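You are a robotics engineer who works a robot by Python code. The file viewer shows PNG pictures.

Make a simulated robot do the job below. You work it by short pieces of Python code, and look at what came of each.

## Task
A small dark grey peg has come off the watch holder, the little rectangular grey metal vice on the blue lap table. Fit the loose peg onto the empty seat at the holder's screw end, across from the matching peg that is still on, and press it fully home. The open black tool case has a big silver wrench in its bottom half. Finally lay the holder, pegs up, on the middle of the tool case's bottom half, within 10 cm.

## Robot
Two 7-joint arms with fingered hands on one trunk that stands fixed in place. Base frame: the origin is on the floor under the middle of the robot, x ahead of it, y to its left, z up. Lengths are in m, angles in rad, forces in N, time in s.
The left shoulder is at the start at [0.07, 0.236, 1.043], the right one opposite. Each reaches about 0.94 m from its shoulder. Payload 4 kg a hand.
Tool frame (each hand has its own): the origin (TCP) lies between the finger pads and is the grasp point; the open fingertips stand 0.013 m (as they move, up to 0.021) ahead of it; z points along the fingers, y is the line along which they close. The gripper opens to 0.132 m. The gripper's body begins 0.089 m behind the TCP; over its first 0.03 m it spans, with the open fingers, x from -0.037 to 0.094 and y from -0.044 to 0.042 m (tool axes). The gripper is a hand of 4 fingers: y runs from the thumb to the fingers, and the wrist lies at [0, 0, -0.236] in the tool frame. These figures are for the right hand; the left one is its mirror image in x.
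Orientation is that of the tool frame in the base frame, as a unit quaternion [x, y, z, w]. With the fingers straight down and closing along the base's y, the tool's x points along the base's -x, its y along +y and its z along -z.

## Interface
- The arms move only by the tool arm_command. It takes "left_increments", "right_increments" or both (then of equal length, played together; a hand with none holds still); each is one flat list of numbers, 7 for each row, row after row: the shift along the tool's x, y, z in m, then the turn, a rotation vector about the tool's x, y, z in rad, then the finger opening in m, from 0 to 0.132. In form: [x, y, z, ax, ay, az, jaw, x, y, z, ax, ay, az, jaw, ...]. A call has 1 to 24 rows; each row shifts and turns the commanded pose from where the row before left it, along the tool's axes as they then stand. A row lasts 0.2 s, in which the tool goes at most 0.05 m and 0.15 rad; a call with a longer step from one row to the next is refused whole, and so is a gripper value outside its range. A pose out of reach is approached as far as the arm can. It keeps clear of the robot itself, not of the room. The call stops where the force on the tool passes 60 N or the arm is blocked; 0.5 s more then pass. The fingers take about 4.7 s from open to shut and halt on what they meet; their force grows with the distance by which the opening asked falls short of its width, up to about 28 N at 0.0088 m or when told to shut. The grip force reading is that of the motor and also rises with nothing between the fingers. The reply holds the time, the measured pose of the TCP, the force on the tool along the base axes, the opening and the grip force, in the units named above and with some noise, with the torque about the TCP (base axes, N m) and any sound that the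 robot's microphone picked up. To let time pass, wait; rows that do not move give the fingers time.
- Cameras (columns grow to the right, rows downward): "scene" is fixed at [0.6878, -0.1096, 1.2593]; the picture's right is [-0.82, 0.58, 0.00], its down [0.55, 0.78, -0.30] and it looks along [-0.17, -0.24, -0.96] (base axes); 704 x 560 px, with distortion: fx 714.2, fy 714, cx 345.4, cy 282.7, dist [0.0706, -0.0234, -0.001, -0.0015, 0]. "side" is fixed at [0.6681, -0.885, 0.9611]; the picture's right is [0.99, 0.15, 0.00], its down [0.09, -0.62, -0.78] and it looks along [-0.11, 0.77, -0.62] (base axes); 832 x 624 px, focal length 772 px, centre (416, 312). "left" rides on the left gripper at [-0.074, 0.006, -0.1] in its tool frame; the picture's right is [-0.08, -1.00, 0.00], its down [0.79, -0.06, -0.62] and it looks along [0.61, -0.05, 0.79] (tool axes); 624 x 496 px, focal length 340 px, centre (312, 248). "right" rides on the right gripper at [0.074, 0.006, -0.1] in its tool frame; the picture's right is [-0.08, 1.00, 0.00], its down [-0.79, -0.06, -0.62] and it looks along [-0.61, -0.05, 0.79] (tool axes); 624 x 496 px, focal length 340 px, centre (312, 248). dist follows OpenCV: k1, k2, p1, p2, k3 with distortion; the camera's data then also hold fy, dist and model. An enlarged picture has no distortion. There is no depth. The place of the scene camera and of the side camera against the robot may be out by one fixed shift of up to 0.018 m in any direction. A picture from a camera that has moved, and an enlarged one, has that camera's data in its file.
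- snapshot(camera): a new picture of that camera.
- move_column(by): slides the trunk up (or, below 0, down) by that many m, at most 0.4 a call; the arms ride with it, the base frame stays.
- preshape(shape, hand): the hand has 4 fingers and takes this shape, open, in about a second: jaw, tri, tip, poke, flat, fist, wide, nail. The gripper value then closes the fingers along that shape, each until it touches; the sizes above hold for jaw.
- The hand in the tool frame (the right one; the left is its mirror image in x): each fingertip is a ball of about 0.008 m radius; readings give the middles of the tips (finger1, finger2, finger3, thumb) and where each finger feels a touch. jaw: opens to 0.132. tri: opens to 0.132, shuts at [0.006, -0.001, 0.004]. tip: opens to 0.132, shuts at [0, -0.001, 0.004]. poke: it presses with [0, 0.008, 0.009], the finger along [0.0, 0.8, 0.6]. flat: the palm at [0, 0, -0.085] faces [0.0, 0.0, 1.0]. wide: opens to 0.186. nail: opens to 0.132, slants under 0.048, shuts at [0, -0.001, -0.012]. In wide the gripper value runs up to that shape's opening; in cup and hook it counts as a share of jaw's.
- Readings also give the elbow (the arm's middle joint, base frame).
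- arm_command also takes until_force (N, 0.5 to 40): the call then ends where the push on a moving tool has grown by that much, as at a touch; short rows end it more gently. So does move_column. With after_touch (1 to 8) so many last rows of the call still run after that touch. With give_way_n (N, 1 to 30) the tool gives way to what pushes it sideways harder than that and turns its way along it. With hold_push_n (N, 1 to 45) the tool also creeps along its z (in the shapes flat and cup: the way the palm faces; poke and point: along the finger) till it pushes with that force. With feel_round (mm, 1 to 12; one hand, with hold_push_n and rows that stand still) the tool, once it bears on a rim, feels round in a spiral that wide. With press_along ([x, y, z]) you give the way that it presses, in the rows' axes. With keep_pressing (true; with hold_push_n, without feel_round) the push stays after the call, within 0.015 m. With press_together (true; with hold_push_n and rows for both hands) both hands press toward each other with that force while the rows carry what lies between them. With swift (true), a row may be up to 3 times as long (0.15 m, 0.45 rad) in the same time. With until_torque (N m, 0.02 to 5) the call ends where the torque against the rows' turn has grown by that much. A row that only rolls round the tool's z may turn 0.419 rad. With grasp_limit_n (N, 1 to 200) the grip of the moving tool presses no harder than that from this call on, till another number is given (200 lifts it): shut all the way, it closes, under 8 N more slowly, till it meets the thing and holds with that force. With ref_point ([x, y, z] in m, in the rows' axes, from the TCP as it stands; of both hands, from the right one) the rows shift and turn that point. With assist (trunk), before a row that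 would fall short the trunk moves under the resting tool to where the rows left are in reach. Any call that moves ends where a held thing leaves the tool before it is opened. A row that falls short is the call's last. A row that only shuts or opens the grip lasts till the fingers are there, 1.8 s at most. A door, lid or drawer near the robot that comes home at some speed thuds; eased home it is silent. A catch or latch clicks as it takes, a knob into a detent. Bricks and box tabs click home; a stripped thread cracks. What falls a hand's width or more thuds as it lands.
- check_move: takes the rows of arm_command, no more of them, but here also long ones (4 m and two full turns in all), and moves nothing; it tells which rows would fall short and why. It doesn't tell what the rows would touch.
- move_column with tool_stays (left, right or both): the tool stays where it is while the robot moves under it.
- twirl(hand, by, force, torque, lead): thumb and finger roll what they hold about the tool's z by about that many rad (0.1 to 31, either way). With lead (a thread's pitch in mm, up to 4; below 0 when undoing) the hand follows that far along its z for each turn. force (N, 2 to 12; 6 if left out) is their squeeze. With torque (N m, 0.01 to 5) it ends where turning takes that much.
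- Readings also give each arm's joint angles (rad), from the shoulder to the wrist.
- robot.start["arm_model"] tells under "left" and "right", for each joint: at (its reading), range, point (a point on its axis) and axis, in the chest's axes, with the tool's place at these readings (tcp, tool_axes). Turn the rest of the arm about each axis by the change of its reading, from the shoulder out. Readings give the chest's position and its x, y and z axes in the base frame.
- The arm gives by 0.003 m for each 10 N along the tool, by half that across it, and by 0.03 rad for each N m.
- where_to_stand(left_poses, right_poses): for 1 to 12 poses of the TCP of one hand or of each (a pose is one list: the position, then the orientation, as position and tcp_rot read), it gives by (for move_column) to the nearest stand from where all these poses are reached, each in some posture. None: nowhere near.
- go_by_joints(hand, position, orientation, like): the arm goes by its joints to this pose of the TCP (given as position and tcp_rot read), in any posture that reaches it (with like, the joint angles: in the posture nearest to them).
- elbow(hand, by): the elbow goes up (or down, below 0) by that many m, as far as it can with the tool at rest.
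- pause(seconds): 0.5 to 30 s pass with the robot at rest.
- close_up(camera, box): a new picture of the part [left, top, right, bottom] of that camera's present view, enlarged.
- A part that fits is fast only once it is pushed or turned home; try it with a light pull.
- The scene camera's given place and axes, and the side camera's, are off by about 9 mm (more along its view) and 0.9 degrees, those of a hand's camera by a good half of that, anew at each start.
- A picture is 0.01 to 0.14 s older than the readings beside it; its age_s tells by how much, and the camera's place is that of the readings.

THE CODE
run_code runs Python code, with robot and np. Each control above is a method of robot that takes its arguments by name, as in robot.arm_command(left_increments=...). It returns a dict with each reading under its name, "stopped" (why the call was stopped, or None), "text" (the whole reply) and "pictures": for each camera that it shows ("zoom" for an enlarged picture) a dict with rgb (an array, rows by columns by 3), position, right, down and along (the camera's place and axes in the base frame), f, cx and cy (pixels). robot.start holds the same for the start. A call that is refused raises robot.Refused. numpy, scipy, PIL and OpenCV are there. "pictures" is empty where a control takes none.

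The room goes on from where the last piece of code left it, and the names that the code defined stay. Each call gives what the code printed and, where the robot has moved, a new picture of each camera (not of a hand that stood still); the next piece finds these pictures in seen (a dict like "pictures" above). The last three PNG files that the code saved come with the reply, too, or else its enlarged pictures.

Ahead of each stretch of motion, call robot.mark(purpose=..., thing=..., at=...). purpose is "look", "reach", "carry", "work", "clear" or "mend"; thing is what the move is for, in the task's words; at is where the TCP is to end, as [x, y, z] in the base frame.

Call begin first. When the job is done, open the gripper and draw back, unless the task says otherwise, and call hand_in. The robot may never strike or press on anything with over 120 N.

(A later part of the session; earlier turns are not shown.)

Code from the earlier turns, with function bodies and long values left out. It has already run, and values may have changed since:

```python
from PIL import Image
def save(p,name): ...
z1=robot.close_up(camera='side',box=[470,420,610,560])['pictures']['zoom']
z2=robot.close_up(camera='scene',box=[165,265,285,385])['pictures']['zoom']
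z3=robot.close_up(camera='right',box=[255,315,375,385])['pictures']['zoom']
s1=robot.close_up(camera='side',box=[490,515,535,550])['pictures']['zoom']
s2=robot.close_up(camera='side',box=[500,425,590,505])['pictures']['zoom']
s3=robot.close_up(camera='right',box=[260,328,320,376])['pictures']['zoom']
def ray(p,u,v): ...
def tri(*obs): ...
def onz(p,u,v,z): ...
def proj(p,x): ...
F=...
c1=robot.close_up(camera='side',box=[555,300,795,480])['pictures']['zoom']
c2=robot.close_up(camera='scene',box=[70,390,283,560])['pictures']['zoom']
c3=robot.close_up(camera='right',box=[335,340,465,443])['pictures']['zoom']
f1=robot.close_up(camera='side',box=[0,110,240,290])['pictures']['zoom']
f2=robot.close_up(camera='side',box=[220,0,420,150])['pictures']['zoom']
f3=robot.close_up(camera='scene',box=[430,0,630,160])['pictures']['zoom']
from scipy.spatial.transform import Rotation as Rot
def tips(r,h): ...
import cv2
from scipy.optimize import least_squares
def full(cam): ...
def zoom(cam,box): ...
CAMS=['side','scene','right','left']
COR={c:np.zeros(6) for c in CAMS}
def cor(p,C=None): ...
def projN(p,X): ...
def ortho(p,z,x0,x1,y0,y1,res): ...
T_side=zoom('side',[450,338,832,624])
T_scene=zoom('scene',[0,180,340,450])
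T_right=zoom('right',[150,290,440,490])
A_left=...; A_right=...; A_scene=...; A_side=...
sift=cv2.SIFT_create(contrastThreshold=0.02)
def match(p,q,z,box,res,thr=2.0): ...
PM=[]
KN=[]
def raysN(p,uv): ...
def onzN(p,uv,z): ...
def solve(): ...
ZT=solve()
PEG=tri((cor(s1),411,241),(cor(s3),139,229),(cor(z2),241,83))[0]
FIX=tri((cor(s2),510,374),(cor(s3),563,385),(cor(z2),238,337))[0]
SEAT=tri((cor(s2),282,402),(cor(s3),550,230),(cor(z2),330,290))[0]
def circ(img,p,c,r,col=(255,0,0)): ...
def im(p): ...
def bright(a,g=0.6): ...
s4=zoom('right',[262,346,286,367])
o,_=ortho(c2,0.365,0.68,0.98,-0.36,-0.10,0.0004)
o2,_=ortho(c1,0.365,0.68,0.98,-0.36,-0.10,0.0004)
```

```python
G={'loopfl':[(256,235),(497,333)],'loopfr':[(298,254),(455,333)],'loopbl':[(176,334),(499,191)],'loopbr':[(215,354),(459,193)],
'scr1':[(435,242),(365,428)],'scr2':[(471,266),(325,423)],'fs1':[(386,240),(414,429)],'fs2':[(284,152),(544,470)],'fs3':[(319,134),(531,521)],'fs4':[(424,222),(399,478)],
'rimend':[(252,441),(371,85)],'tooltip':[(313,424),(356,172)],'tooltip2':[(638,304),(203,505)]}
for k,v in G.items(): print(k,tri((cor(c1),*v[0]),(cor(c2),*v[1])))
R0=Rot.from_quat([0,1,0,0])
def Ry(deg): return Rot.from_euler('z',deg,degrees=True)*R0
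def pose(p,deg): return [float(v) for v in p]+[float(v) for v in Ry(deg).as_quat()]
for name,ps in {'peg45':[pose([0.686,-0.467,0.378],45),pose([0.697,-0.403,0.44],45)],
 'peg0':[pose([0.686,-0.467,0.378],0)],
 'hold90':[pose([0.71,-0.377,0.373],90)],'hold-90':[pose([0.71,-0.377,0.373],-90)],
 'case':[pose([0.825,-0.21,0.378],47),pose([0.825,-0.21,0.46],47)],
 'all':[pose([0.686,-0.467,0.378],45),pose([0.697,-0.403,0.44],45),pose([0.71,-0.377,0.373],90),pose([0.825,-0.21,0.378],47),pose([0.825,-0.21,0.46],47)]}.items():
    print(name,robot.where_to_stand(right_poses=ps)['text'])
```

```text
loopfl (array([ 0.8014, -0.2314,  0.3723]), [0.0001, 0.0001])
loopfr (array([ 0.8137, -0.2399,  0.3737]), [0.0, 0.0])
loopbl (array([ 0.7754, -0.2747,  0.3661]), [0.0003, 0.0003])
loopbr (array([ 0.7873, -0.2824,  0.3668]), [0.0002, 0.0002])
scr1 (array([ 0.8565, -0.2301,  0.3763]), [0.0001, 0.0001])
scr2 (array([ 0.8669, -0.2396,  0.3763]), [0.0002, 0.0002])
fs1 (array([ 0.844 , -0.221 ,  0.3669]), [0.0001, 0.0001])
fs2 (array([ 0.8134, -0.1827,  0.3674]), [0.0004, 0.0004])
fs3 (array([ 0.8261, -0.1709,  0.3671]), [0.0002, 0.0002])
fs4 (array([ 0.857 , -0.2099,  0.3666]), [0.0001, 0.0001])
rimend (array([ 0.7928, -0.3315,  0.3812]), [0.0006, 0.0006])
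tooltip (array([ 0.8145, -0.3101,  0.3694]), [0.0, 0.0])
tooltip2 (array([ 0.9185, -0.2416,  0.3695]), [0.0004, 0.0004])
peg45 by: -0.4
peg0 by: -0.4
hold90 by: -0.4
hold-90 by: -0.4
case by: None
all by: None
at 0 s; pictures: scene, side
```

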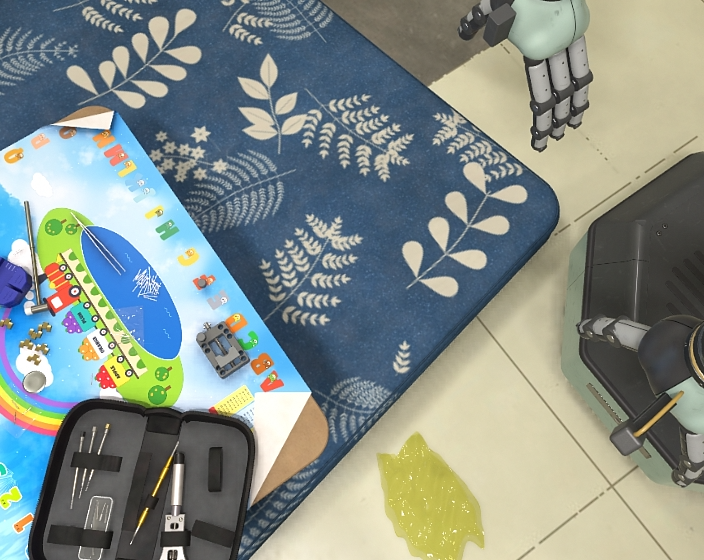

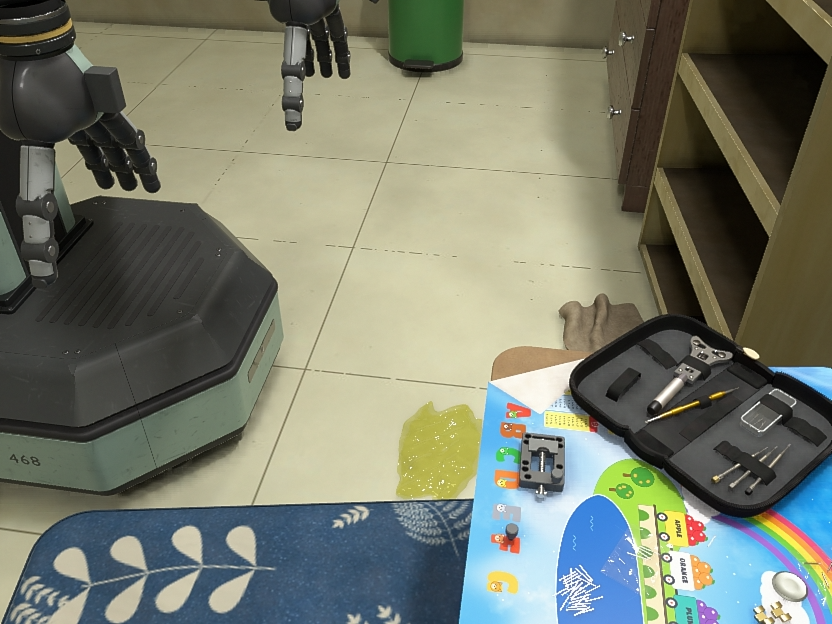

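```python
M=robot.start['arm_model']['right']
Q0=np.array(M['at']);PT=np.array(M['point']);AX=np.array(M['axis']);AX/=np.linalg.norm(AX,axis=1)[:,None];RG=np.array(M['range'])
TA=np.array(M['tool_axes']).T
def fk(q,dz=0):
    R=np.eye(3);t=np.zeros(3);pts=[]
    for i in range(7):
        pts.append(R@PT[i]+t)
        Ri=Rot.from_rotvec(AX[i]*(q[i]-Q0[i])).as_matrix()
        t=t+R@(PT[i]-Ri@PT[i]);R=R@Ri
    ch=np.array([0.002,-0.002,1.0433+dz])
    return R@np.array(M['tcp'])+t+ch,R@TA,np.array(pts)+ch
def Ori(psi,tilt,roll=0): return Rot.from_euler('z',psi,degrees=True)*Rot.from_euler('x',roll,degrees=True)*Rot.from_euler('y',-tilt,degrees=True)*R0
print(Ori(0,30).apply([0,0,1]))
def ik(p,R,dz,q0=None):
    q0=np.array([1.0,0.5,-0.3,1.0,-0.5,-0.8,0.5]) if q0 is None else q0
    def res(q):
        a,B,_=fk(q,dz);return np.r_[(a-p)*10,(Rot.from_matrix(B)*R.inv()).as_rotvec()*2,0.003*(q-q0)]
    S=least_squares(res,np.clip(q0,RG[:,0]+.01,RG[:,1]-.01),bounds=(RG[:,0],RG[:,1]));return S.x,np.linalg.norm(S.fun[:3])/10
for e in [0.035,0.2,0.4,0.6,0.8,1.0,1.2]:
    q=Q0.copy();q[3]=e;_,_,P=fk(q);q[4]=0;_,_,P2=fk(q);print(e,np.linalg.norm(P[5]-P[1]),np.linalg.norm(P2[5]-P2[1]))
for dz in(-0.3,-0.4):
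  for n,p,o in [('peg',[0.686,-0.467,0.378],(0,0)),('peg',[0.686,-0.467,0.378],(0,15)),('peg',[0.686,-0.467,0.378],(20,20)),('peg',[0.686,-0.467,0.378],(-25,20)),('peg',[0.686,-0.467,0.378],(45,0)),
    ('hold',[0.71,-0.379,0.37],(90,30)),('hold',[0.71,-0.379,0.37],(-90,30)),('hold',[0.71,-0.379,0.37],(0,35)),
    ('case',[0.825,-0.22,0.375],(47,40)),('case',[0.825,-0.22,0.375],(-43,40)),('case',[0.825,-0.22,0.375],(0,30)),('case',[0.825,-0.22,0.375],(-30,35))]:
    q,e=ik(np.array(p),Ori(*o),dz);print(dz,n,o,q.round(2),round(e,4))
print(onz(cor(A_left),270,121,0.0),tri((cor(A_left),197,141),(cor(A_side),204,207)),tri((cor(A_left),342,149),(cor(A_side),256,357)),tri((cor(A_left),232,131),(cor(A_side),276,322)),tri((cor(A_left),313,136),(cor(A_side),250,381)))
```

```text
[ 0.5    0.    -0.866]
0.035 0.6422368153683876 0.7069900024542942
0.2 0.6443308400859092 0.7087387996555994
0.4 0.641127876968165 0.704397946384698
0.6 0.6316682205181452 0.6930207651845607
0.8 0.6160532406992213 0.6747210230092808
1.0 0.5944512173778422 0.6496817226142789
1.2 0.5670971663638671 0.6181532944224098
-0.3 peg (0, 0) [ 1.27  0.46 -0.03  0.19 -1.08 -1.39 -0.93] 0.0
-0.3 peg (0, 15) [ 1.08  0.7  -0.57  0.8  -1.45 -0.69 -0.24] 0.0
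-0.3 peg (20, 20) [ 1.04  0.78 -0.6   0.84 -1.39 -0.49 -0.6 ] 0.0
-0.3 peg (-25, 20) [ 0.97  0.71 -0.52  1.01 -1.42 -0.85  0.29] 0.0
-0.3 peg (45, 0) [ 1.58  0.37 -2.57  0.36 -1.07  0.9  -0.54] 0.0006
-0.3 hold (90, 30) [ 1.36  0.39 -2.57  0.09 -0.1   1.49 -0.54] 0.0017
-0.3 hold (-90, 30) [ 0.94  0.25 -0.35  0.84 -0.5  -1.76  0.51] 0.0
-0.3 hold (0, 35) [ 0.76  0.82 -0.62  1.4  -1.03 -0.66 -0.05] 0.0
-0.3 case (47, 40) [ 1.4   0.35 -1.73  0.46 -0.72  0.52 -0.49] 0.0
-0.3 case (-43, 40) [ 1.13  0.11 -0.89  0.64 -0.51 -1.23  0.21] 0.0
-0.3 case (0, 30) [ 1.13  0.28 -0.74  0.71 -0.92 -0.8  -0.26] 0.0
-0.3 case (-30, 35) [ 1.1   0.19 -0.79  0.74 -0.68 -1.13  0.09] 0.0
-0.4 peg (0, 0) [ 1.49  0.47  0.01  0.06 -1.24 -1.54 -0.8 ] 0.0
-0.4 peg (0, 15) [ 1.53  0.83 -1.32  0.93 -1.47 -0.17  0.06] 0.0
-0.4 peg (20, 20) [ 1.39  0.88 -1.07  0.94 -1.47 -0.19 -0.37] 0.0
-0.4 peg (-25, 20) [ 0.88  0.17  0.57  1.27 -1.03 -1.91 -0.74] 0.0
-0.4 peg (45, 0) [ 1.76  0.38 -2.57  0.43 -1.28  0.9  -0.69] 0.002
-0.4 hold (90, 30) [ 1.69  0.45 -2.57  0.43 -0.73  1.39 -1.02] 0.003
-0.4 hold (-90, 30) [ 1.    0.24 -0.25  0.99 -0.48 -1.98  0.38] 0.0
-0.4 hold (0, 35) [ 0.93  0.82 -0.55  1.45 -1.35 -0.68  0.13] 0.0
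-0.4 case (47, 40) [ 1.48  0.38 -1.31  0.45 -1.09  0.25 -0.75] 0.0
-0.4 case (-43, 40) [ 1.19  0.13 -0.7   0.78 -0.71 -1.44  0.23] 0.0
-0.4 case (0, 30) [ 1.26  0.28 -0.63  0.74 -1.17 -0.92 -0.14] 0.0
-0.4 case (-30, 35) [ 1.18  0.18 -0.59  0.82 -0.92 -1.32  0.15] 0.0
[0.2486 0.0146 0.    ] (array([0.2663, 0.0435, 0.3503]), [0.0687, 0.0687]) (array([ 0.2967, -0.111 ,  0.2119]), [0.0099, 0.0099]) (array([0.2699, 0.0663, 0.1256]), [0.0016, 0.0016]) (array([ 0.2691, -0.0706,  0.117 ]), [0.0014, 0.0014])
at 0 s; pictures: none, as the robot has not moved
```

```python
from scipy.ndimage import distance_transform_edt, map_coordinates
W=lambda p,uv,z: onzN(cor(p),uv,z)[:,:2]
def casemap():
    polys=[np.vstack([W(c2,[(457,193),(500,191)],.367),W(c2,[(498,339),(454,338)],.369)]),
     W(c2,[(375,215),(369,380),(359,382),(359,408),(334,408),(340,215),(357,205)],.372),
     W(c2,[(381,409),(379,465),(313,465),(315,411)],.376),
     W(c2,[(399,462),(397,516),(298,516),(300,466)],.368),
     W(c1,[(466,192),(472,175),(466,150),(475,128),(492,124),(612,185),(600,212),(540,228)],.376)]
    floor=W(c1,[(80,310),(90,288),(110,265),(150,235),(220,187),(284,150),(345,117),(375,106),(400,103),(440,110),(615,213),(275,462),(95,345)],.366)
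    rim=W(c2,[(585,190),(578,280),(563,380),(546,470),(530,560)],.381)
    return polys,floor,rim
polys,floor,rim=casemap()
res=0.00025;X0,Y1=0.72,-0.12;N=880
px=lambda P:np.stack([(P[...,0]-X0)/res,(Y1-P[...,1])/res],-1)
free=np.zeros((N,N),np.uint8);cv2.fillPoly(free,[px(floor).astype(np.int32)],1)
for P in polys: cv2.fillPoly(free,[px(P).astype(np.int32)],0)
D=(distance_transform_edt(free)-distance_transform_edt(1-free))*res
def rect(x0,x1,y0,y1,n=12):
    t=np.linspace(0,1,n)[:,None];c=np.array([[x0,y0],[x1,y0],[x1,y1],[x0,y1]]);return np.vstack([c[i]*(1-t)+c[(i+1)%4]*t for i in range(4)])
body=rect(-.0195,.0195,-.029,.029);knob=np.vstack([rect(-.0035,.0035,-.044,-.031,4),rect(-.0055,.0055,-.041,-.038,2)])
def clear(c,th,fing):
    R=np.array([[np.cos(th),-np.sin(th)],[np.sin(th),np.cos(th)]])
    def d(P):
        u=px(c[:,None,:]+(P@R.T)[None]);return map_coordinates(D,[u[...,1],u[...,0]],order=1).min(1)
    return np.stack([d(body)-0.002,d(knob),d(fing)-0.008],1)
gx,gy=np.meshgrid(np.arange(.78,.88,.001),np.arange(-.29,-.16,.001));cc=np.stack([gx.ravel(),gy.ravel()],1)
side=np.array([[-.031,0],[.031,0]]);diag=np.array([[-.014,-.041],[.014,.041]]);diag2=diag*[-1,1]
for a in range(-180,180,10):
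    s=''
    for f in (side,diag,diag2):
        k=clear(cc,np.radians(a),f);i=k.min(1).argmax();s+=f' | {cc[i]} {(k[i]*1000).round(1)}'
    print(a,s)
o,_=ortho(c2,0.366,X0,X0+N*res,Y1-N*res,Y1,res);o=bright(o)
for P in polys+[floor]: cv2.polylines(o,[px(P).astype(np.int32)],True,(255,0,0),1)
cv2.polylines(o,[px(rim).astype(np.int32)],False,(0,255,0),1)
Image.fromarray(o).save('a.png')
print(tri((cor(s2),385,552),(cor(s3),452,261)))
```

```text
-180  | [ 0.794 -0.256] [-1.8  5.3  3.4] | [ 0.794 -0.256] [-1.8  5.3 -0.5] | [ 0.796 -0.262] [-3.4  1.8 -3.2]
-170  | [ 0.795 -0.259] [-3.4  3.1  5. ] | [ 0.828 -0.216] [-3.2 -2.7  1.8] | [ 0.797 -0.264] [-4.7  4.6 -4.5]
-160  | [ 0.797 -0.262] [-5.   2.8 -1.2] | [ 0.826 -0.222] [-4.  -3.2 -2.4] | [ 0.832 -0.225] [-6.8  3.4 -6.3]
-150  | [ 0.797 -0.259] [-6.3 -2.  -3.6] | [ 0.797 -0.259] [-6.3 -2.  -1.2] | [ 0.829 -0.228] [-6.3  1.3 -6.7]
-140  | [ 0.799 -0.261] [-7.4 -0.5 -2.8] | [ 0.799 -0.261] [-7.4 -0.5 -2.5] | [ 0.827 -0.23 ] [-5.9  0.4 -5.9]
-130  | [ 0.812 -0.264] [-7.5  3.9 -1.6] | [ 0.784 -0.279] [-7.5 -3.  -5.7] | [ 0.806 -0.254] [-7.5  0.4 -7.4]
-120  | [ 0.824 -0.226] [-6.7 -4.1 -6.7] | [ 0.795 -0.268] [-7.5  0.6 -7.4] | [ 0.8  -0.27] [-7.6  5.7 -6.7]
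-110  | [ 0.825 -0.222] [-5.5 -4.4 -2.7] | [ 0.789 -0.274] [-7.6 -1.3 -7.7] | [ 0.808 -0.238] [-7.6 -7.  -6.3]
-100  | [ 0.826 -0.216] [-4.8 -4.8  0.2] | [ 0.804 -0.257] [-7.5  4.5 -6.7] | [ 0.796 -0.257] [-7.2 -2.  -4.3]
-90  | [ 0.824 -0.216] [-5.  -2.5  2.8] | [ 0.806 -0.257] [-7.5  6.8 -6.2] | [ 0.826 -0.213] [-6.  -2.8 -6. ]
-80  | [ 0.791 -0.258] [-4.9 -0.7  2.1] | [ 0.809 -0.254] [-7.4  2.1 -7.6] | [ 0.791 -0.258] [-4.9 -0.7 -4. ]
-70  | [ 0.8   -0.255] [-2.9  4.9  1.1] | [ 0.796 -0.254] [-4.2  6.6 -6.2] | [ 0.8   -0.255] [-2.9  4.9  2.8]
-60  | [ 0.793 -0.257] [-1.   4.9 -0.8] | [ 0.796 -0.255] [-1.4  3.7 -2. ] | [ 0.796 -0.255] [-1.4  3.7 -0.8]
-50  | [ 0.795 -0.257] [ 0.2  4.3 -0.7] | [ 0.796 -0.258] [ 0.   4.1 -0.1] | [ 0.794 -0.254] [-0.5  3.1 -1. ]
-40  | [ 0.794 -0.258] [-1.1  2.8 -1.6] | [ 0.797 -0.258] [0.2 4.4 0.3] | [ 0.794 -0.255] [-0.3  3.8 -0.2]
-30  | [ 0.795 -0.256] [ 0.3  4.4 -1.6] | [ 0.801 -0.259] [-0.   3.9 -0.1] | [ 0.793 -0.255] [0.4 4.6 1.9]
-20  | [ 0.795 -0.256] [-0.4  3.6 -0.8] | [ 0.8   -0.258] [-0.9  3.7 -0.7] | [ 0.797 -0.257] [-0.1  3.8  4.1]
-10  | [ 0.796 -0.256] [-0.1  3.3  0. ] | [ 0.797 -0.256] [-0.6  3.2 -0.5] | [ 0.798 -0.256] [-1.1  3.4 -1.3]
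0  | [ 0.794 -0.256] [-1.8  4.9  3.4] | [ 0.794 -0.256] [-1.8  4.9 -0.5] | [ 0.796 -0.262] [-3.4  8.  -3.2]
10  | [ 0.795 -0.259] [-3.4  9.8  5. ] | [ 0.829 -0.214] [-3.  -1.   1.1] | [ 0.797 -0.264] [-4.7  7.9 -4.5]
20  | [ 0.824 -0.218] [-3.7 -3.6 -3.7] | [ 0.824 -0.219] [-4.3 -4.2 -4.6] | [ 0.832 -0.225] [-6.8 -6.3 -6.3]
30  | [ 0.821 -0.217] [-4.3 -4.1 -2.4] | [ 0.797 -0.259] [-6.3 -4.9 -1.2] | [ 0.829 -0.228] [-6.3 -5.9 -6.7]
40  | [ 0.818 -0.217] [-4.8 -3.8 -4.9] | [ 0.799 -0.261] [-7.4 -6.3 -2.5] | [ 0.827 -0.23 ] [-5.9 -6.1 -5.9]
50  | [ 0.813 -0.218] [-6.5 -1.  -6.5] | [ 0.784 -0.279] [-7.5  0.3 -5.7] | [ 0.806 -0.254] [-7.5 -6.3 -7.4]
60  | [ 0.824 -0.226] [-6.7 -3.7 -6.7] | [ 0.795 -0.268] [-7.5 -6.1 -7.4] | [ 0.8  -0.27] [-7.6 -5.6 -6.7]
70  | [ 0.82  -0.223] [-7.3 -7.2 -6.3] | [ 0.789 -0.274] [-7.6 -6.3 -7.7] | [ 0.808 -0.238] [-7.6 -6.2 -6.3]
80  | [ 0.789 -0.255] [-7.1  1.1 -3.4] | [ 0.804 -0.257] [-7.5 -6.3 -6.7] | [ 0.796 -0.257] [-7.2 -5.9 -4.3]
90  | [ 0.788 -0.257] [-6.1  3.9 -2.8] | [ 0.806 -0.257] [-7.5 -5.4 -6.2] | [ 0.797 -0.256] [-6.2 -3.2  0.9]
100  | [ 0.791 -0.258] [-4.9  5.   2.1] | [ 0.809 -0.254] [-7.4 -5.5 -7.6] | [ 0.791 -0.258] [-4.9  5.  -4. ]
110  | [ 0.8   -0.255] [-2.9  4.3  1.1] | [ 0.796 -0.254] [-4.2  8.3 -6.2] | [ 0.8   -0.255] [-2.9  4.3  2.8]
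120  | [ 0.793 -0.257] [-1.   2.7 -0.8] | [ 0.796 -0.255] [-1.4  6.3 -2. ] | [ 0.796 -0.255] [-1.4  6.3 -0.8]
130  | [ 0.795 -0.257] [ 0.2  3.9 -0.7] | [ 0.796 -0.258] [ 0.   4.1 -0.1] | [ 0.794 -0.254] [-0.5  5.1 -1. ]
140  | [ 0.794 -0.258] [-1.1  2.8 -1.6] | [ 0.825 -0.205] [ 1.5 15.9  1.4] | [ 0.794 -0.255] [-0.3  5.2 -0.2]
150  | [ 0.795 -0.256] [ 0.3  4.8 -1.6] | [ 0.801 -0.259] [-0.   5.9 -0.1] | [ 0.793 -0.255] [0.4 4.4 1.9]
160  | [ 0.795 -0.256] [-0.4  3.8 -0.8] | [ 0.8   -0.258] [-0.9  4.5 -0.7] | [ 0.797 -0.257] [-0.1  3.6  4.1]
170  | [ 0.796 -0.256] [-0.1  4.1  0. ] | [ 0.797 -0.256] [-0.6  4.2 -0.5] | [ 0.798 -0.256] [-1.1  4.5 -1.3]
(array([ 0.711 , -0.4202,  0.3674]), [0.0003, 0.0003])
at 0 s; pictures: a.png
```

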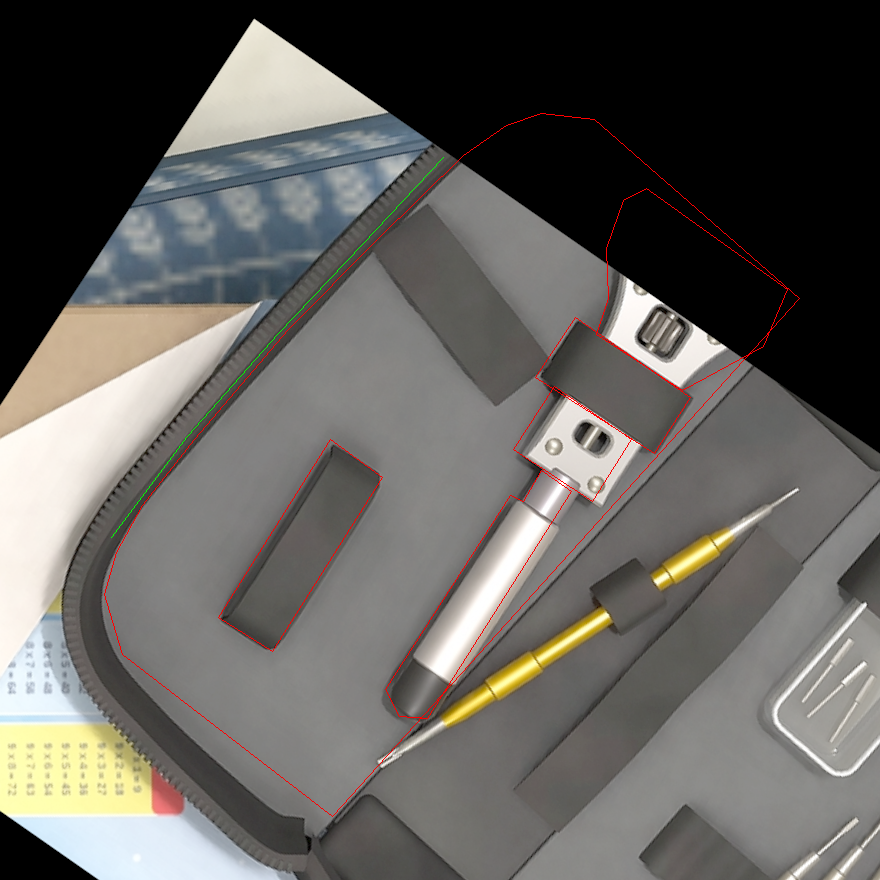

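```python
body=np.vstack([rect(-.0195,.0195,-.029,.029),rect(-.010,.010,-.02,.02,5),[[0,0],[0,.01],[0,-.01]]])
gx,gy=np.meshgrid(np.arange(.80,.86,.0005),np.arange(-.25,-.17,.0005));cc=np.stack([gx.ravel(),gy.ravel()],1)
for a in range(-56,-20,4):
    s=''
    for f in ([[.014,-.042],[-.005,.042]],[[.014,-.042],[-.012,.042]],[[-.014,-.042],[.008,.042]]):
        k=clear(cc,np.radians(a),np.array(f));i=k.min(1).argmax();s+=f' | {cc[i]} {(k[i]*1000).round(1)}'
    print(a,s)
def best(p,o,dz):
    out=[];rng=np.random.default_rng(0)
    for i in range(12):
        q,e=ik(np.array(p),Ori(*o),dz,np.array([1.2,0.6,-1,0.9,-0.5,0,0])+rng.normal(0,.6,7))
        if e<2e-4: out.append((np.minimum(q-RG[:,0],RG[:,1]-q).min(),q))
    return max(out,key=lambda t:t[0]) if out else None
for dz in(-0.25,-0.3,-0.35):
  for n,p,o in [('start',[0.3,-0.381,0.607],(0,0)),('peg',[0.686,-0.467,0.378],(45,25)),('seat',[0.697,-0.403,0.385],(45,25)),('seat',[0.697,-0.403,0.385],(40,20)),
    ('hold',[0.71,-0.379,0.373],(15,30)),('case',[0.826,-0.205,0.378],(-25,30)),('case',[0.826,-0.205,0.378],(-25,35))]:
    print(dz,n,o,best(p,o,dz))
def pose(p,o): return [float(v) for v in p]+[float(v) for v in Ori(*o).as_quat()]
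print(robot.where_to_stand(right_poses=[pose([0.686,-0.467,0.378],(45,25)),pose([0.697,-0.403,0.385],(45,25)),pose([0.71,-0.379,0.373],(15,32)),pose([0.826,-0.205,0.378],(-25,32))])['text'])
```

```text
-56  | [ 0.837  -0.1925] [-2.1  9.7 -1.9] | [ 0.837  -0.1925] [-2.1  9.7 -1.9] | [ 0.826  -0.2065] [-3.8  2.8 -3.9]
-52  | [ 0.836 -0.191] [-1.5  9.  -1.2] | [ 0.836 -0.191] [-1.5  9.  -1.2] | [ 0.8265 -0.205 ] [-2.   0.6 -1.9]
-48  | [ 0.8355 -0.19  ] [-0.7  8.1 -0.5] | [ 0.8365 -0.192 ] [-1.3  6.7 -1.6] | [ 0.828 -0.201] [ 1.4 -0.5 -0.7]
-44  | [ 0.8355 -0.1905] [-0.6  7.  -0.4] | [ 0.8365 -0.193 ] [-1.   5.6 -1.8] | [ 0.8315 -0.195 ] [0.7 1.  0.6]
-40  | [ 0.8365 -0.192 ] [-0.6  6.3 -0.3] | [ 0.8375 -0.195 ] [-1.5  4.5 -1.5] | [ 0.8335 -0.196 ] [1.  1.4 0.9]
-36  | [ 0.8365 -0.1995] [0.4 0.4 0. ] | [ 0.8365 -0.1995] [0.4 0.4 0. ] | [ 0.8355 -0.196 ] [0.5 2.7 0.5]
-32  | [ 0.8365 -0.1985] [1.1 1.1 2.9] | [ 0.837  -0.2005] [-0.  -0.4 -0.4] | [ 0.8385 -0.194 ] [-0.7  5.9 -0.2]
-28  | [ 0.837 -0.199] [0.4 1.1 1.9] | [ 0.837  -0.2035] [-1.3 -1.3 -0.3] | [ 0.8405 -0.1945] [-0.6  6.8 -0.8]
-24  | [ 0.836  -0.2015] [0.1 0.1 1.4] | [ 0.8335 -0.21  ] [-0.7 -0.6  0.6] | [ 0.841 -0.195] [-1.3  7.  -1.3]
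-0.25 start (0, 0) (np.float64(0.010766417827288599), array([ 0.2311,  1.9647,  0.0717,  2.5025, -1.4292,  0.4783,  0.9341]))
-0.25 peg (45, 25) (np.float64(0.5893150404995509), array([ 1.4745,  0.8229, -1.9763,  0.7983, -0.7998,  0.5503, -0.5872]))
-0.25 seat (45, 25) (np.float64(0.6105208703662683), array([ 1.461 ,  0.8151, -1.8484,  0.9457, -0.8556,  0.3843, -0.5185]))
-0.25 seat (40, 20) (np.float64(0.5492457985229349), array([ 1.5491,  0.7608, -2.0164,  0.9632, -0.8378,  0.3799, -0.3381]))
-0.25 hold (15, 30) (np.float64(0.7737718547076464), array([ 1.3802,  0.9043, -1.7595,  1.261 , -0.6923, -0.0593,  0.0862]))
-0.25 case (-25, 30) (np.float64(0.5023122786006778), array([ 1.0632,  0.1009, -0.6616,  0.5686, -0.4919, -1.0593, -0.2459]))
-0.25 case (-25, 35) (np.float64(0.5564076857411006), array([ 1.1633,  0.1635, -1.0816,  0.5913, -0.7219, -0.8553,  0.2457]))
-0.3 start (0, 0) (np.float64(0.05671607630943587), array([ 0.2958,  2.1307,  0.0908,  2.4566, -1.3644,  0.6502,  0.8954]))
-0.3 peg (45, 25) (np.float64(0.5344256076662526), array([ 1.5622,  0.8683, -1.9231,  0.8644, -0.9317,  0.5089, -0.6247]))
-0.3 seat (45, 25) (np.float64(0.5869509425490733), array([ 1.6218,  0.8479, -1.9787,  1.0444, -0.8622,  0.4262, -0.434 ]))
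-0.3 seat (40, 20) (np.float64(0.4888860310645211), array([ 1.6131,  0.7998, -1.9288,  1.0094, -0.9772,  0.3445, -0.378 ]))
-0.3 hold (15, 30) (np.float64(0.6925391626623929), array([ 1.5008,  0.94  , -1.792 ,  1.3348, -0.7735, -0.0472,  0.1354]))
-0.3 case (-25, 30) (np.float64(0.5280119652595469), array([ 1.0714,  0.1266, -0.5762,  0.6974, -0.5971, -1.1907, -0.2091]))
-0.3 case (-25, 35) (np.float64(0.5831656916690781), array([ 1.2221,  0.2011, -1.0555,  0.6817, -0.8829, -0.9064,  0.3544]))
-0.35 start (0, 0) (np.float64(0.12753497477742837), array([ 0.3469,  2.3336,  0.0694,  2.3857, -1.2632,  0.8163,  0.8351]))
-0.35 peg (45, 25) (np.float64(0.5068447382475254), array([ 1.7252,  0.888 , -2.0588,  0.9441, -0.9422,  0.5576, -0.5554]))
-0.35 seat (45, 25) (np.float64(0.46272233845466615), array([ 1.6837,  0.8704, -1.8978,  1.0643, -1.0034,  0.4056, -0.472 ]))
-0.35 seat (40, 20) (np.float64(0.47531152125173404), array([ 1.7677,  0.8053, -2.0534,  1.07  , -0.9908,  0.4124, -0.3143]))
-0.35 hold (15, 30) (np.float64(0.5977846908147815), array([ 1.7095,  0.9446, -1.9678,  1.3962, -0.7917,  0.0194,  0.2303]))
-0.35 case (-25, 30) (np.float64(0.525722427983727), array([ 1.099 ,  0.1243, -0.4818,  0.7682, -0.6873, -1.3059, -0.1924]))
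-0.35 case (-25, 35) (np.float64(0.5698049616461058), array([ 1.0399,  0.1684, -0.5603,  0.9018, -0.6277, -1.2984, -0.1699]))
by: -0.4
at 0 s; pictures: scene, side
```

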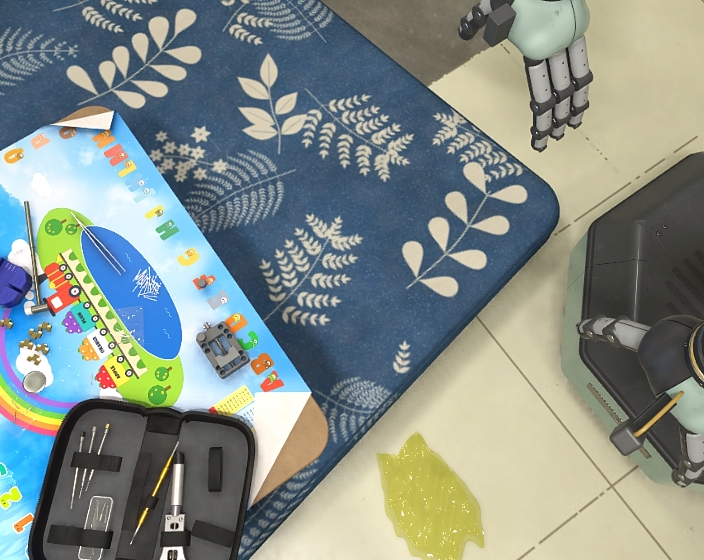

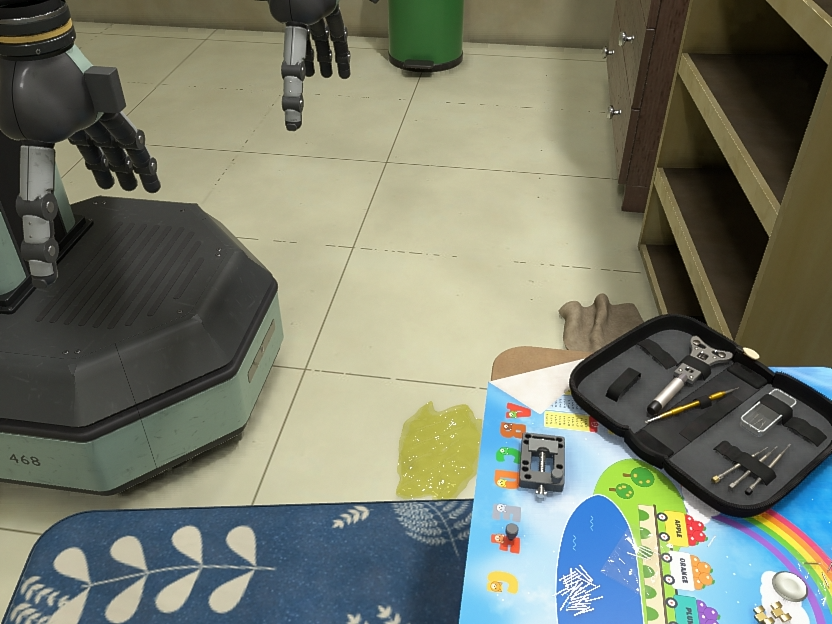

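```python
last=robot.start
def cur(): return np.array(last['right_position']),Rot.from_quat(last['right_tcp_rot'])
def show(r):
    for k in ['t','stopped','right_position','right_tcp_rot','right_force','right_ft_torque','right_gripper_width','right_grasp_force','right_fingertips','right_joint angles','chest position']: print(k,r.get(k))
    for l in r['text'].split('\n'):
        if not l.startswith(('left_','t:','right_position','right_tcp','right_force:','right_ft','right_grip','right_grasp','right_shape','right_fingertips:','right_joint','right_elbow','trunk','chest')): print('  >',l)
def rows_from(p,R,poses):
    out=[]
    for q,S,j in poses:
        out+=list(R.inv().apply(q-p))+list((R.inv()*S).as_rotvec())+[j];p,R=q,S
    return [float(v) for v in out]
def line(p0,Ra,p1,Rb,j0,j1,n,via=None,ease=True):
    P=[];rv=(Ra.inv()*Rb).as_rotvec();p1=np.array(p1,float)
    ctrl=[p0]+([np.array(v,float) for v in via] if via else [])+[p1]
    for i in range(1,n+1):
        t=i/n;s=0.5*t+0.5*(3*t*t-2*t**3) if ease else t
        c=[x.copy() for x in ctrl]
        while len(c)>1: c=[a*(1-s)+b*s for a,b in zip(c,c[1:])]
        P.append((c[0],Ra*Rot.from_rotvec(rv*s),j0+(j1-j0)*t))
    return P
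def cmd(rows,**k):
    global last
    last=robot.arm_command(right_increments=rows,**k);show(last);return last
p,R=cur()
rows=rows_from(p,R,line(p,R,[0.60,-0.455,0.53],Ori(45,25),0.132,0.06,12))
chk=robot.check_move(right_increments=rows);print(chk['text'])
```

```text
every row is in reach
right fingertips at the last pose, as now bent (base frame): [[0.534, -0.415, 0.518], [0.548, -0.4, 0.528], [0.563, -0.386, 0.537], [0.653, -0.506, 0.529]]
at 0 s; pictures: scene, side
```

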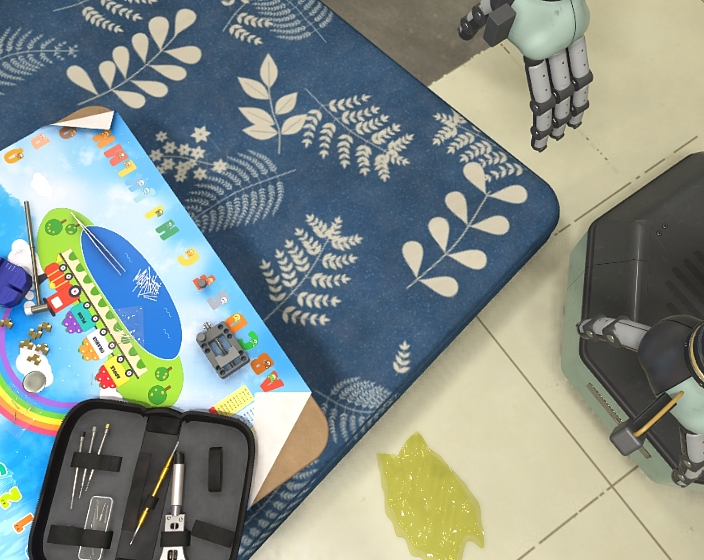

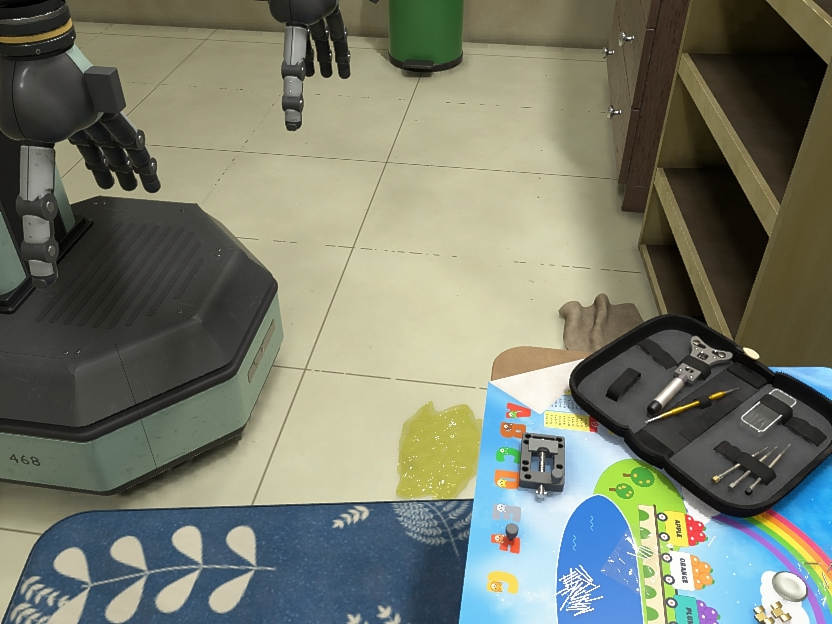

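```python
robot.mark(purpose='reach',thing='loose peg',at=[0.685,-0.468,0.378])
last=robot.preshape(shape='tip',hand='right');show(last)
cmd(rows)
if not last['stopped']:
    last=robot.move_column(by=-0.32,tool_stays='right');show(last);print(last['left_position'])
```

```text
t 0.9
stopped None
right_position [0.3002, -0.3812, 0.607]
right_tcp_rot [0.0, 1.0, 0.001, 0.0]
right_force [0.2, -0.2, 0.1]
right_ft_torque [0.0, -0.01, -0.03]
right_gripper_width 0.1324
right_grasp_force 0.1
right_fingertips [[0.0229, 0.1009, -0.0105], [-0.0001, 0.0739, 0.0058], [-0.0225, 0.1009, -0.0103], [0.0, -0.0757, 0.004]]
right_joint angles [-0.016, 1.363, -0.321, 2.288, -1.456, -0.377, 0.728]
chest position [0.002, -0.0021, 1.0433]
t 4.4
stopped None
right_position [0.5989, -0.4526, 0.5323]
right_tcp_rot [-0.372, 0.902, 0.082, 0.202]
right_force [0.3, -0.1, -0.1]
right_ft_torque [0.0, -0.01, -0.01]
right_gripper_width 0.0594
right_grasp_force 0.1
right_fingertips [[0.0237, 0.1035, -0.0133], [0.0006, 0.0381, 0.0053], [-0.0231, 0.1033, -0.0123], [-0.0008, -0.0387, 0.0026]]
right_joint angles [0.677, 0.918, -0.691, 1.012, -1.122, -0.096, -1.037]
chest position [0.0029, -0.0019, 1.0413]
  > right joints allow a turn about the tool's z of: [6.283, -2.269]
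t 9.8
stopped None
right_position [0.6001, -0.4542, 0.5328]
right_tcp_rot [-0.375, 0.901, 0.083, 0.201]
right_force [0.7, -0.4, -1.2]
right_ft_torque [0.0, 0.02, 0.0]
right_gripper_width 0.0599
right_grasp_force 0.1
right_fingertips [[0.0237, 0.1035, -0.0133], [0.0006, 0.0381, 0.0053], [-0.0231, 0.1033, -0.0123], [-0.0008, -0.0387, 0.0026]]
right_joint angles [1.728, 1.185, -1.463, 1.36, -1.463, 0.246, -0.565]
chest position [0.0026, -0.002, 0.7228]
[0.406, -0.0535, 0.2735]
at 10 s; pictures: scene, right, left, side
```

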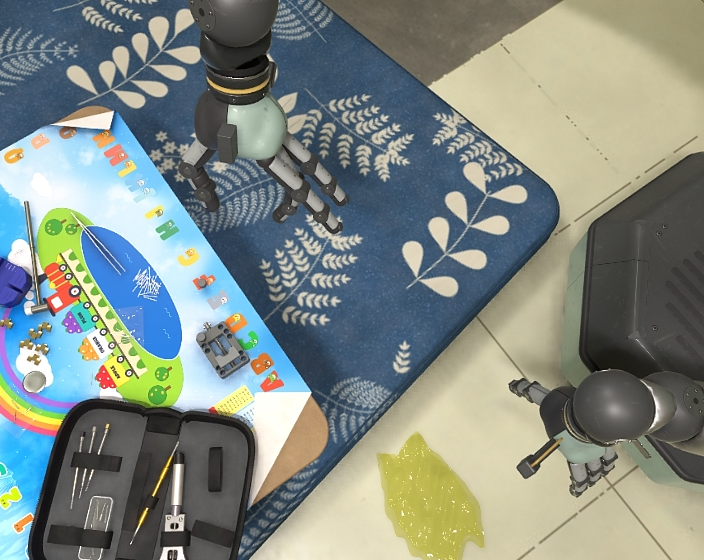

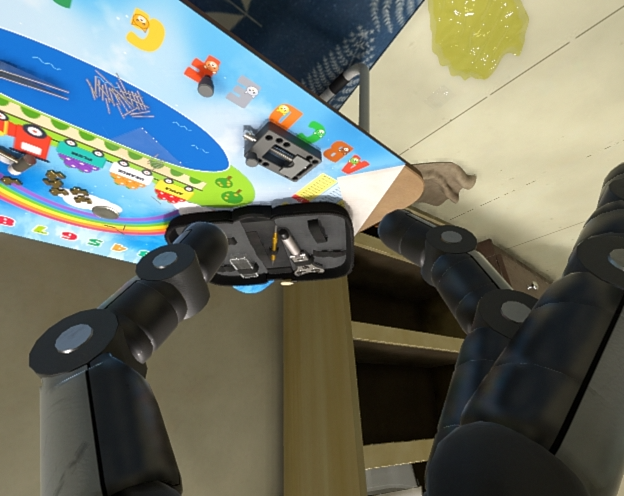

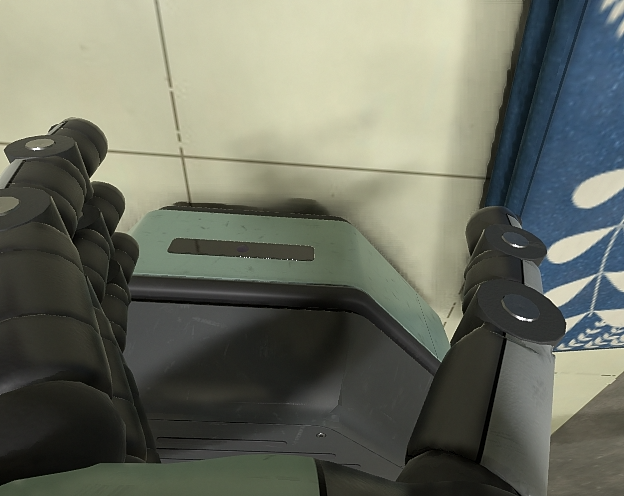

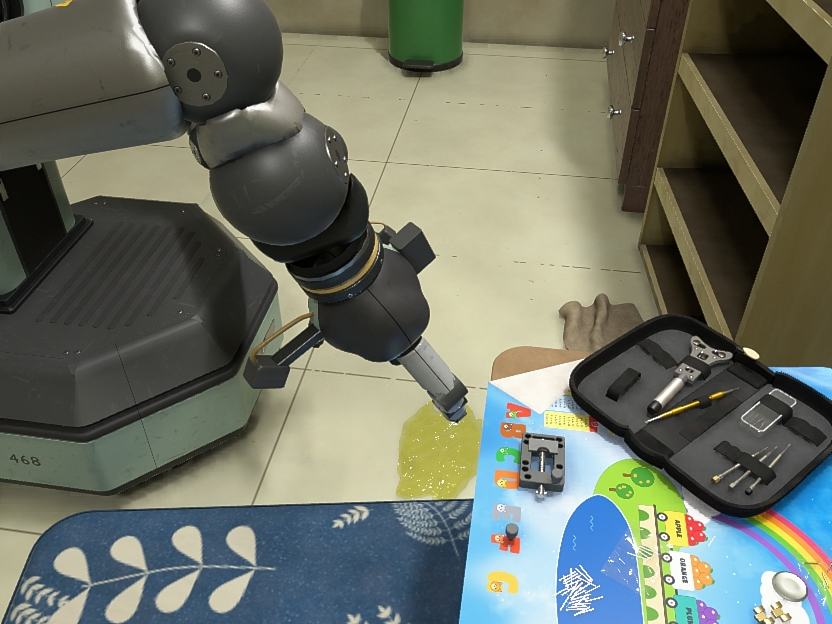

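```python
H1=zoom('right',[0,0,380,302]);H1f=zoom('right',[160,160,470,300]);H1c=zoom('right',[265,195,365,285]);SC1=zoom('scene',[180,140,360,260])
for q in (T_side,T_scene):
    a,b=match(H1,q,ZT,(0.62,1.05,-0.8,-0.2),0.0006);print(len(a),np.mean(onzN(cor(H1),a,ZT)-onzN(cor(q),b,ZT),0));PM.append(('table',H1,q,a,b))
def drawtips(p,r,g=0.55):
    I=bright(im(p),g);pc=cor(p)
    for t in tips(r,'right'):
        v=t-pc['position'];d=np.linalg.norm(v);v/=d;e1=np.cross(v,[0.3,0.5,0.1]);e1/=np.linalg.norm(e1);e2=np.cross(v,e1)
        a=np.linspace(0,2*np.pi,50)[:,None];P=t+0.008*(np.cos(a)*e1+np.sin(a)*e2)
        cv2.polylines(I,[(projN(pc,P)*16).astype(np.int32)],True,(255,0,0),1,cv2.LINE_AA,4);print(projN(pc,t))
    return I
L1=last
Image.fromarray(drawtips(H1f,last)).save('a.png');Image.fromarray(drawtips(SC1,last)).save('b.png');Image.fromarray(bright(im(H1c))).save('c.png')
for p in (H1,H1f,H1c): print(p['position'],p['along'])
```

```text
164 [ 0.0006 -0.0015  0.    ]
178 [ 0.0007 -0.0016  0.    ]
[966.373  146.8947]
[479.9517 236.8072]
[834.807  368.6398]
[ 87.4183 276.9932]
[628.8155 270.9999]
[385.5575 336.9434]
[599.5865 382.3978]
[121.2371 291.0466]
[ 0.5193 -0.5283  0.5929] [ 0.663   0.5977 -0.4508]
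[ 0.5193 -0.5283  0.5929] [ 0.663   0.5977 -0.4508]
[ 0.5193 -0.5283  0.5929] [ 0.663   0.5977 -0.4508]
at 10 s; pictures: a.png, b.png, c.png
```

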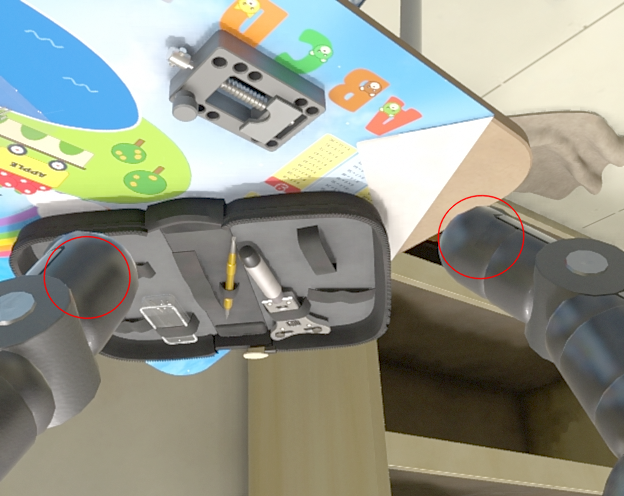

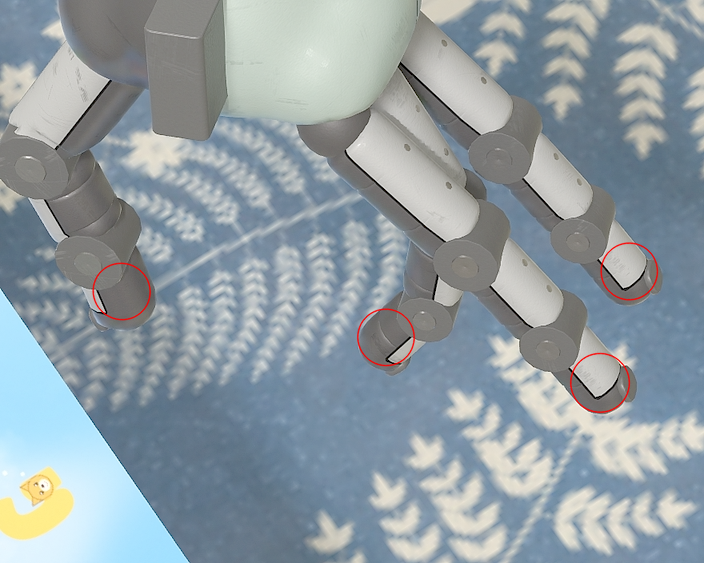

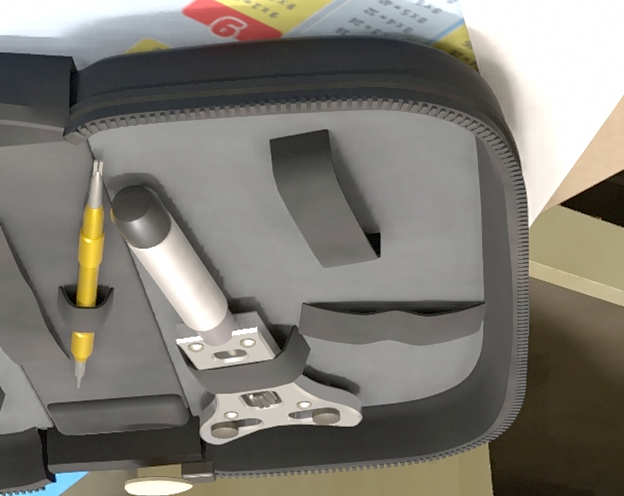

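```python
def tool2w(r,x): return np.array(r['right_position'])+Rot.from_quat(r['right_tcp_rot']).apply(x)
KN+=[(H1f,tool2w(L1,[0,0.038,0.005]),(481,245),0.0006),(H1f,tool2w(L1,[0,-0.039,0.0033]),(92,278),0.0006)]
for t,uv in zip(tips(L1,'right'),[(628,277),(387,341),(598,385),(124,300)]): KN.append((SC1,t,uv,0.001))
ZT=solve()
def targets():
    global PEG,FIX,SEAT
    PEG=tri((cor(s1),411,241),(cor(s3),139,229),(cor(z2),241,83))[0]
    FIX=tri((cor(s2),510,374),(cor(s3),563,385),(cor(z2),238,337))[0]
    SEAT=tri((cor(s2),282,402),(cor(s3),550,230),(cor(z2),330,290))[0]
    print('PEG',PEG,'FIX',FIX,'SEAT',SEAT,'ZT',ZT)
targets()
GP=np.array([0,-0.0005,0.0042]);RP=Ori(45,25)
hover=PEG+[-0.003,-0.003,0.018]-RP.apply(GP)
p,R=cur()
rows=rows_from(p,R,line(p,R,hover,RP,0.055,0.026,9,via=[hover+[-0.012,-0.008,0.05]]))
print(robot.check_move(right_increments=rows)['text'])
cmd(rows);print(hover)
def around(cam,X,w):
    p=last['pictures'][cam] if cam in last['pictures'] else seen[cam]
    p=dict(p);p['cam']=cam;u=projN(cor(p),X);H,Wd=p['rgb'].shape[:2];h=w*H/Wd
    x0=np.clip(u[0]-w/2,0,Wd-w);y0=np.clip(u[1]-h/2,0,H-h)
    return zoom(cam,[x0,y0,x0+w,y0+h])
L2=last
H2=zoom('right',[0,0,624,496]);H2f=around('right',PEG+[0,0,0.006],200);S2=around('side',PEG+[0,0,0.012],110);C2=around('scene',PEG+[0,0,0.012],90)
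for p,n in((H2f,'a'),(S2,'b'),(C2,'c')):
    I=drawtips(p,last,0.7);circ(I,p,PEG,0.005,(0,255,0));Image.fromarray(I).save(n+'.png')
```

```text
side [-0.0055  0.0063 -0.0095 -0.0044 -0.0066 -0.0062] [0.001  0.001  0.001  0.0011 0.0011 0.0011]
scene [-0.0079 -0.0049 -0.0038  0.0163 -0.0109 -0.0013] [0.0011 0.0009 0.0011 0.001  0.0012 0.0011]
right [ 0.0041 -0.0014 -0.0055  0.0058  0.0044  0.0089] [0.0004 0.0004 0.0005 0.0006 0.0008 0.0009]
left [ 0.0062  0.0043 -0.0016 -0.0012 -0.0001  0.0008] [0.0016 0.0023 0.0016 0.0029 0.0023 0.0021]
[0.3606 0.0898] [0.0006 0.001 ] 0.17179831693061098 [-1.8722 -1.1663 -1.4379 -0.6585 -0.7162  0.1612 -0.9628  0.4945 -0.2397
  0.1556  0.6173  0.5518  0.0239 -0.2263 -1.0454 -0.2774  0.5998 -0.6163
  0.116   0.2472  1.0263  0.3897 -0.2776 -0.8043]
PEG [ 0.6857 -0.4695  0.3752] FIX [ 0.7241 -0.4055  0.3819] SEAT [ 0.6971 -0.4055  0.3716] ZT 0.36063210654855377
every row is in reach
right fingertips at the last pose, as now bent (base frame): [[0.589, -0.419, 0.398], [0.655, -0.445, 0.392], [0.619, -0.39, 0.418], [0.709, -0.501, 0.393]]
t 12.0
stopped None
right_position [0.679, -0.4734, 0.3963]
right_tcp_rot [-0.372, 0.903, 0.084, 0.199]
right_force [0.4, -0.4, 0.2]
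right_ft_torque [-0.01, 0.01, 0.02]
right_gripper_width 0.0253
right_grasp_force 0.1
right_fingertips [[0.0226, 0.0974, -0.0069], [0.0001, 0.0197, 0.0047], [-0.0237, 0.0974, -0.0075], [-0.0002, -0.0232, 0.0043]]
right_joint angles [1.567, 0.916, -1.716, 0.878, -1.134, 0.401, -0.735]
chest position [0.0029, -0.0021, 0.7229]
  > right joints allow a turn about the tool's z of: [4.014, -2.793]
[ 0.6811 -0.4734  0.397 ]
[1552.5512  483.7751]
[774.8672 657.0974]
[1395.8059  820.1646]
[438.7621 685.2971]
[-286.3695 -130.3976]
[266.6154 188.8856]
[ -20.5863 -383.3381]
[509.7037 434.2111]
[968.1773 190.1297]
[476.2432 259.404 ]
[902.2964 392.063 ]
[222.9677 217.1898]
at 12 s; pictures: scene, right, side, a.png, b.png, c.png
```

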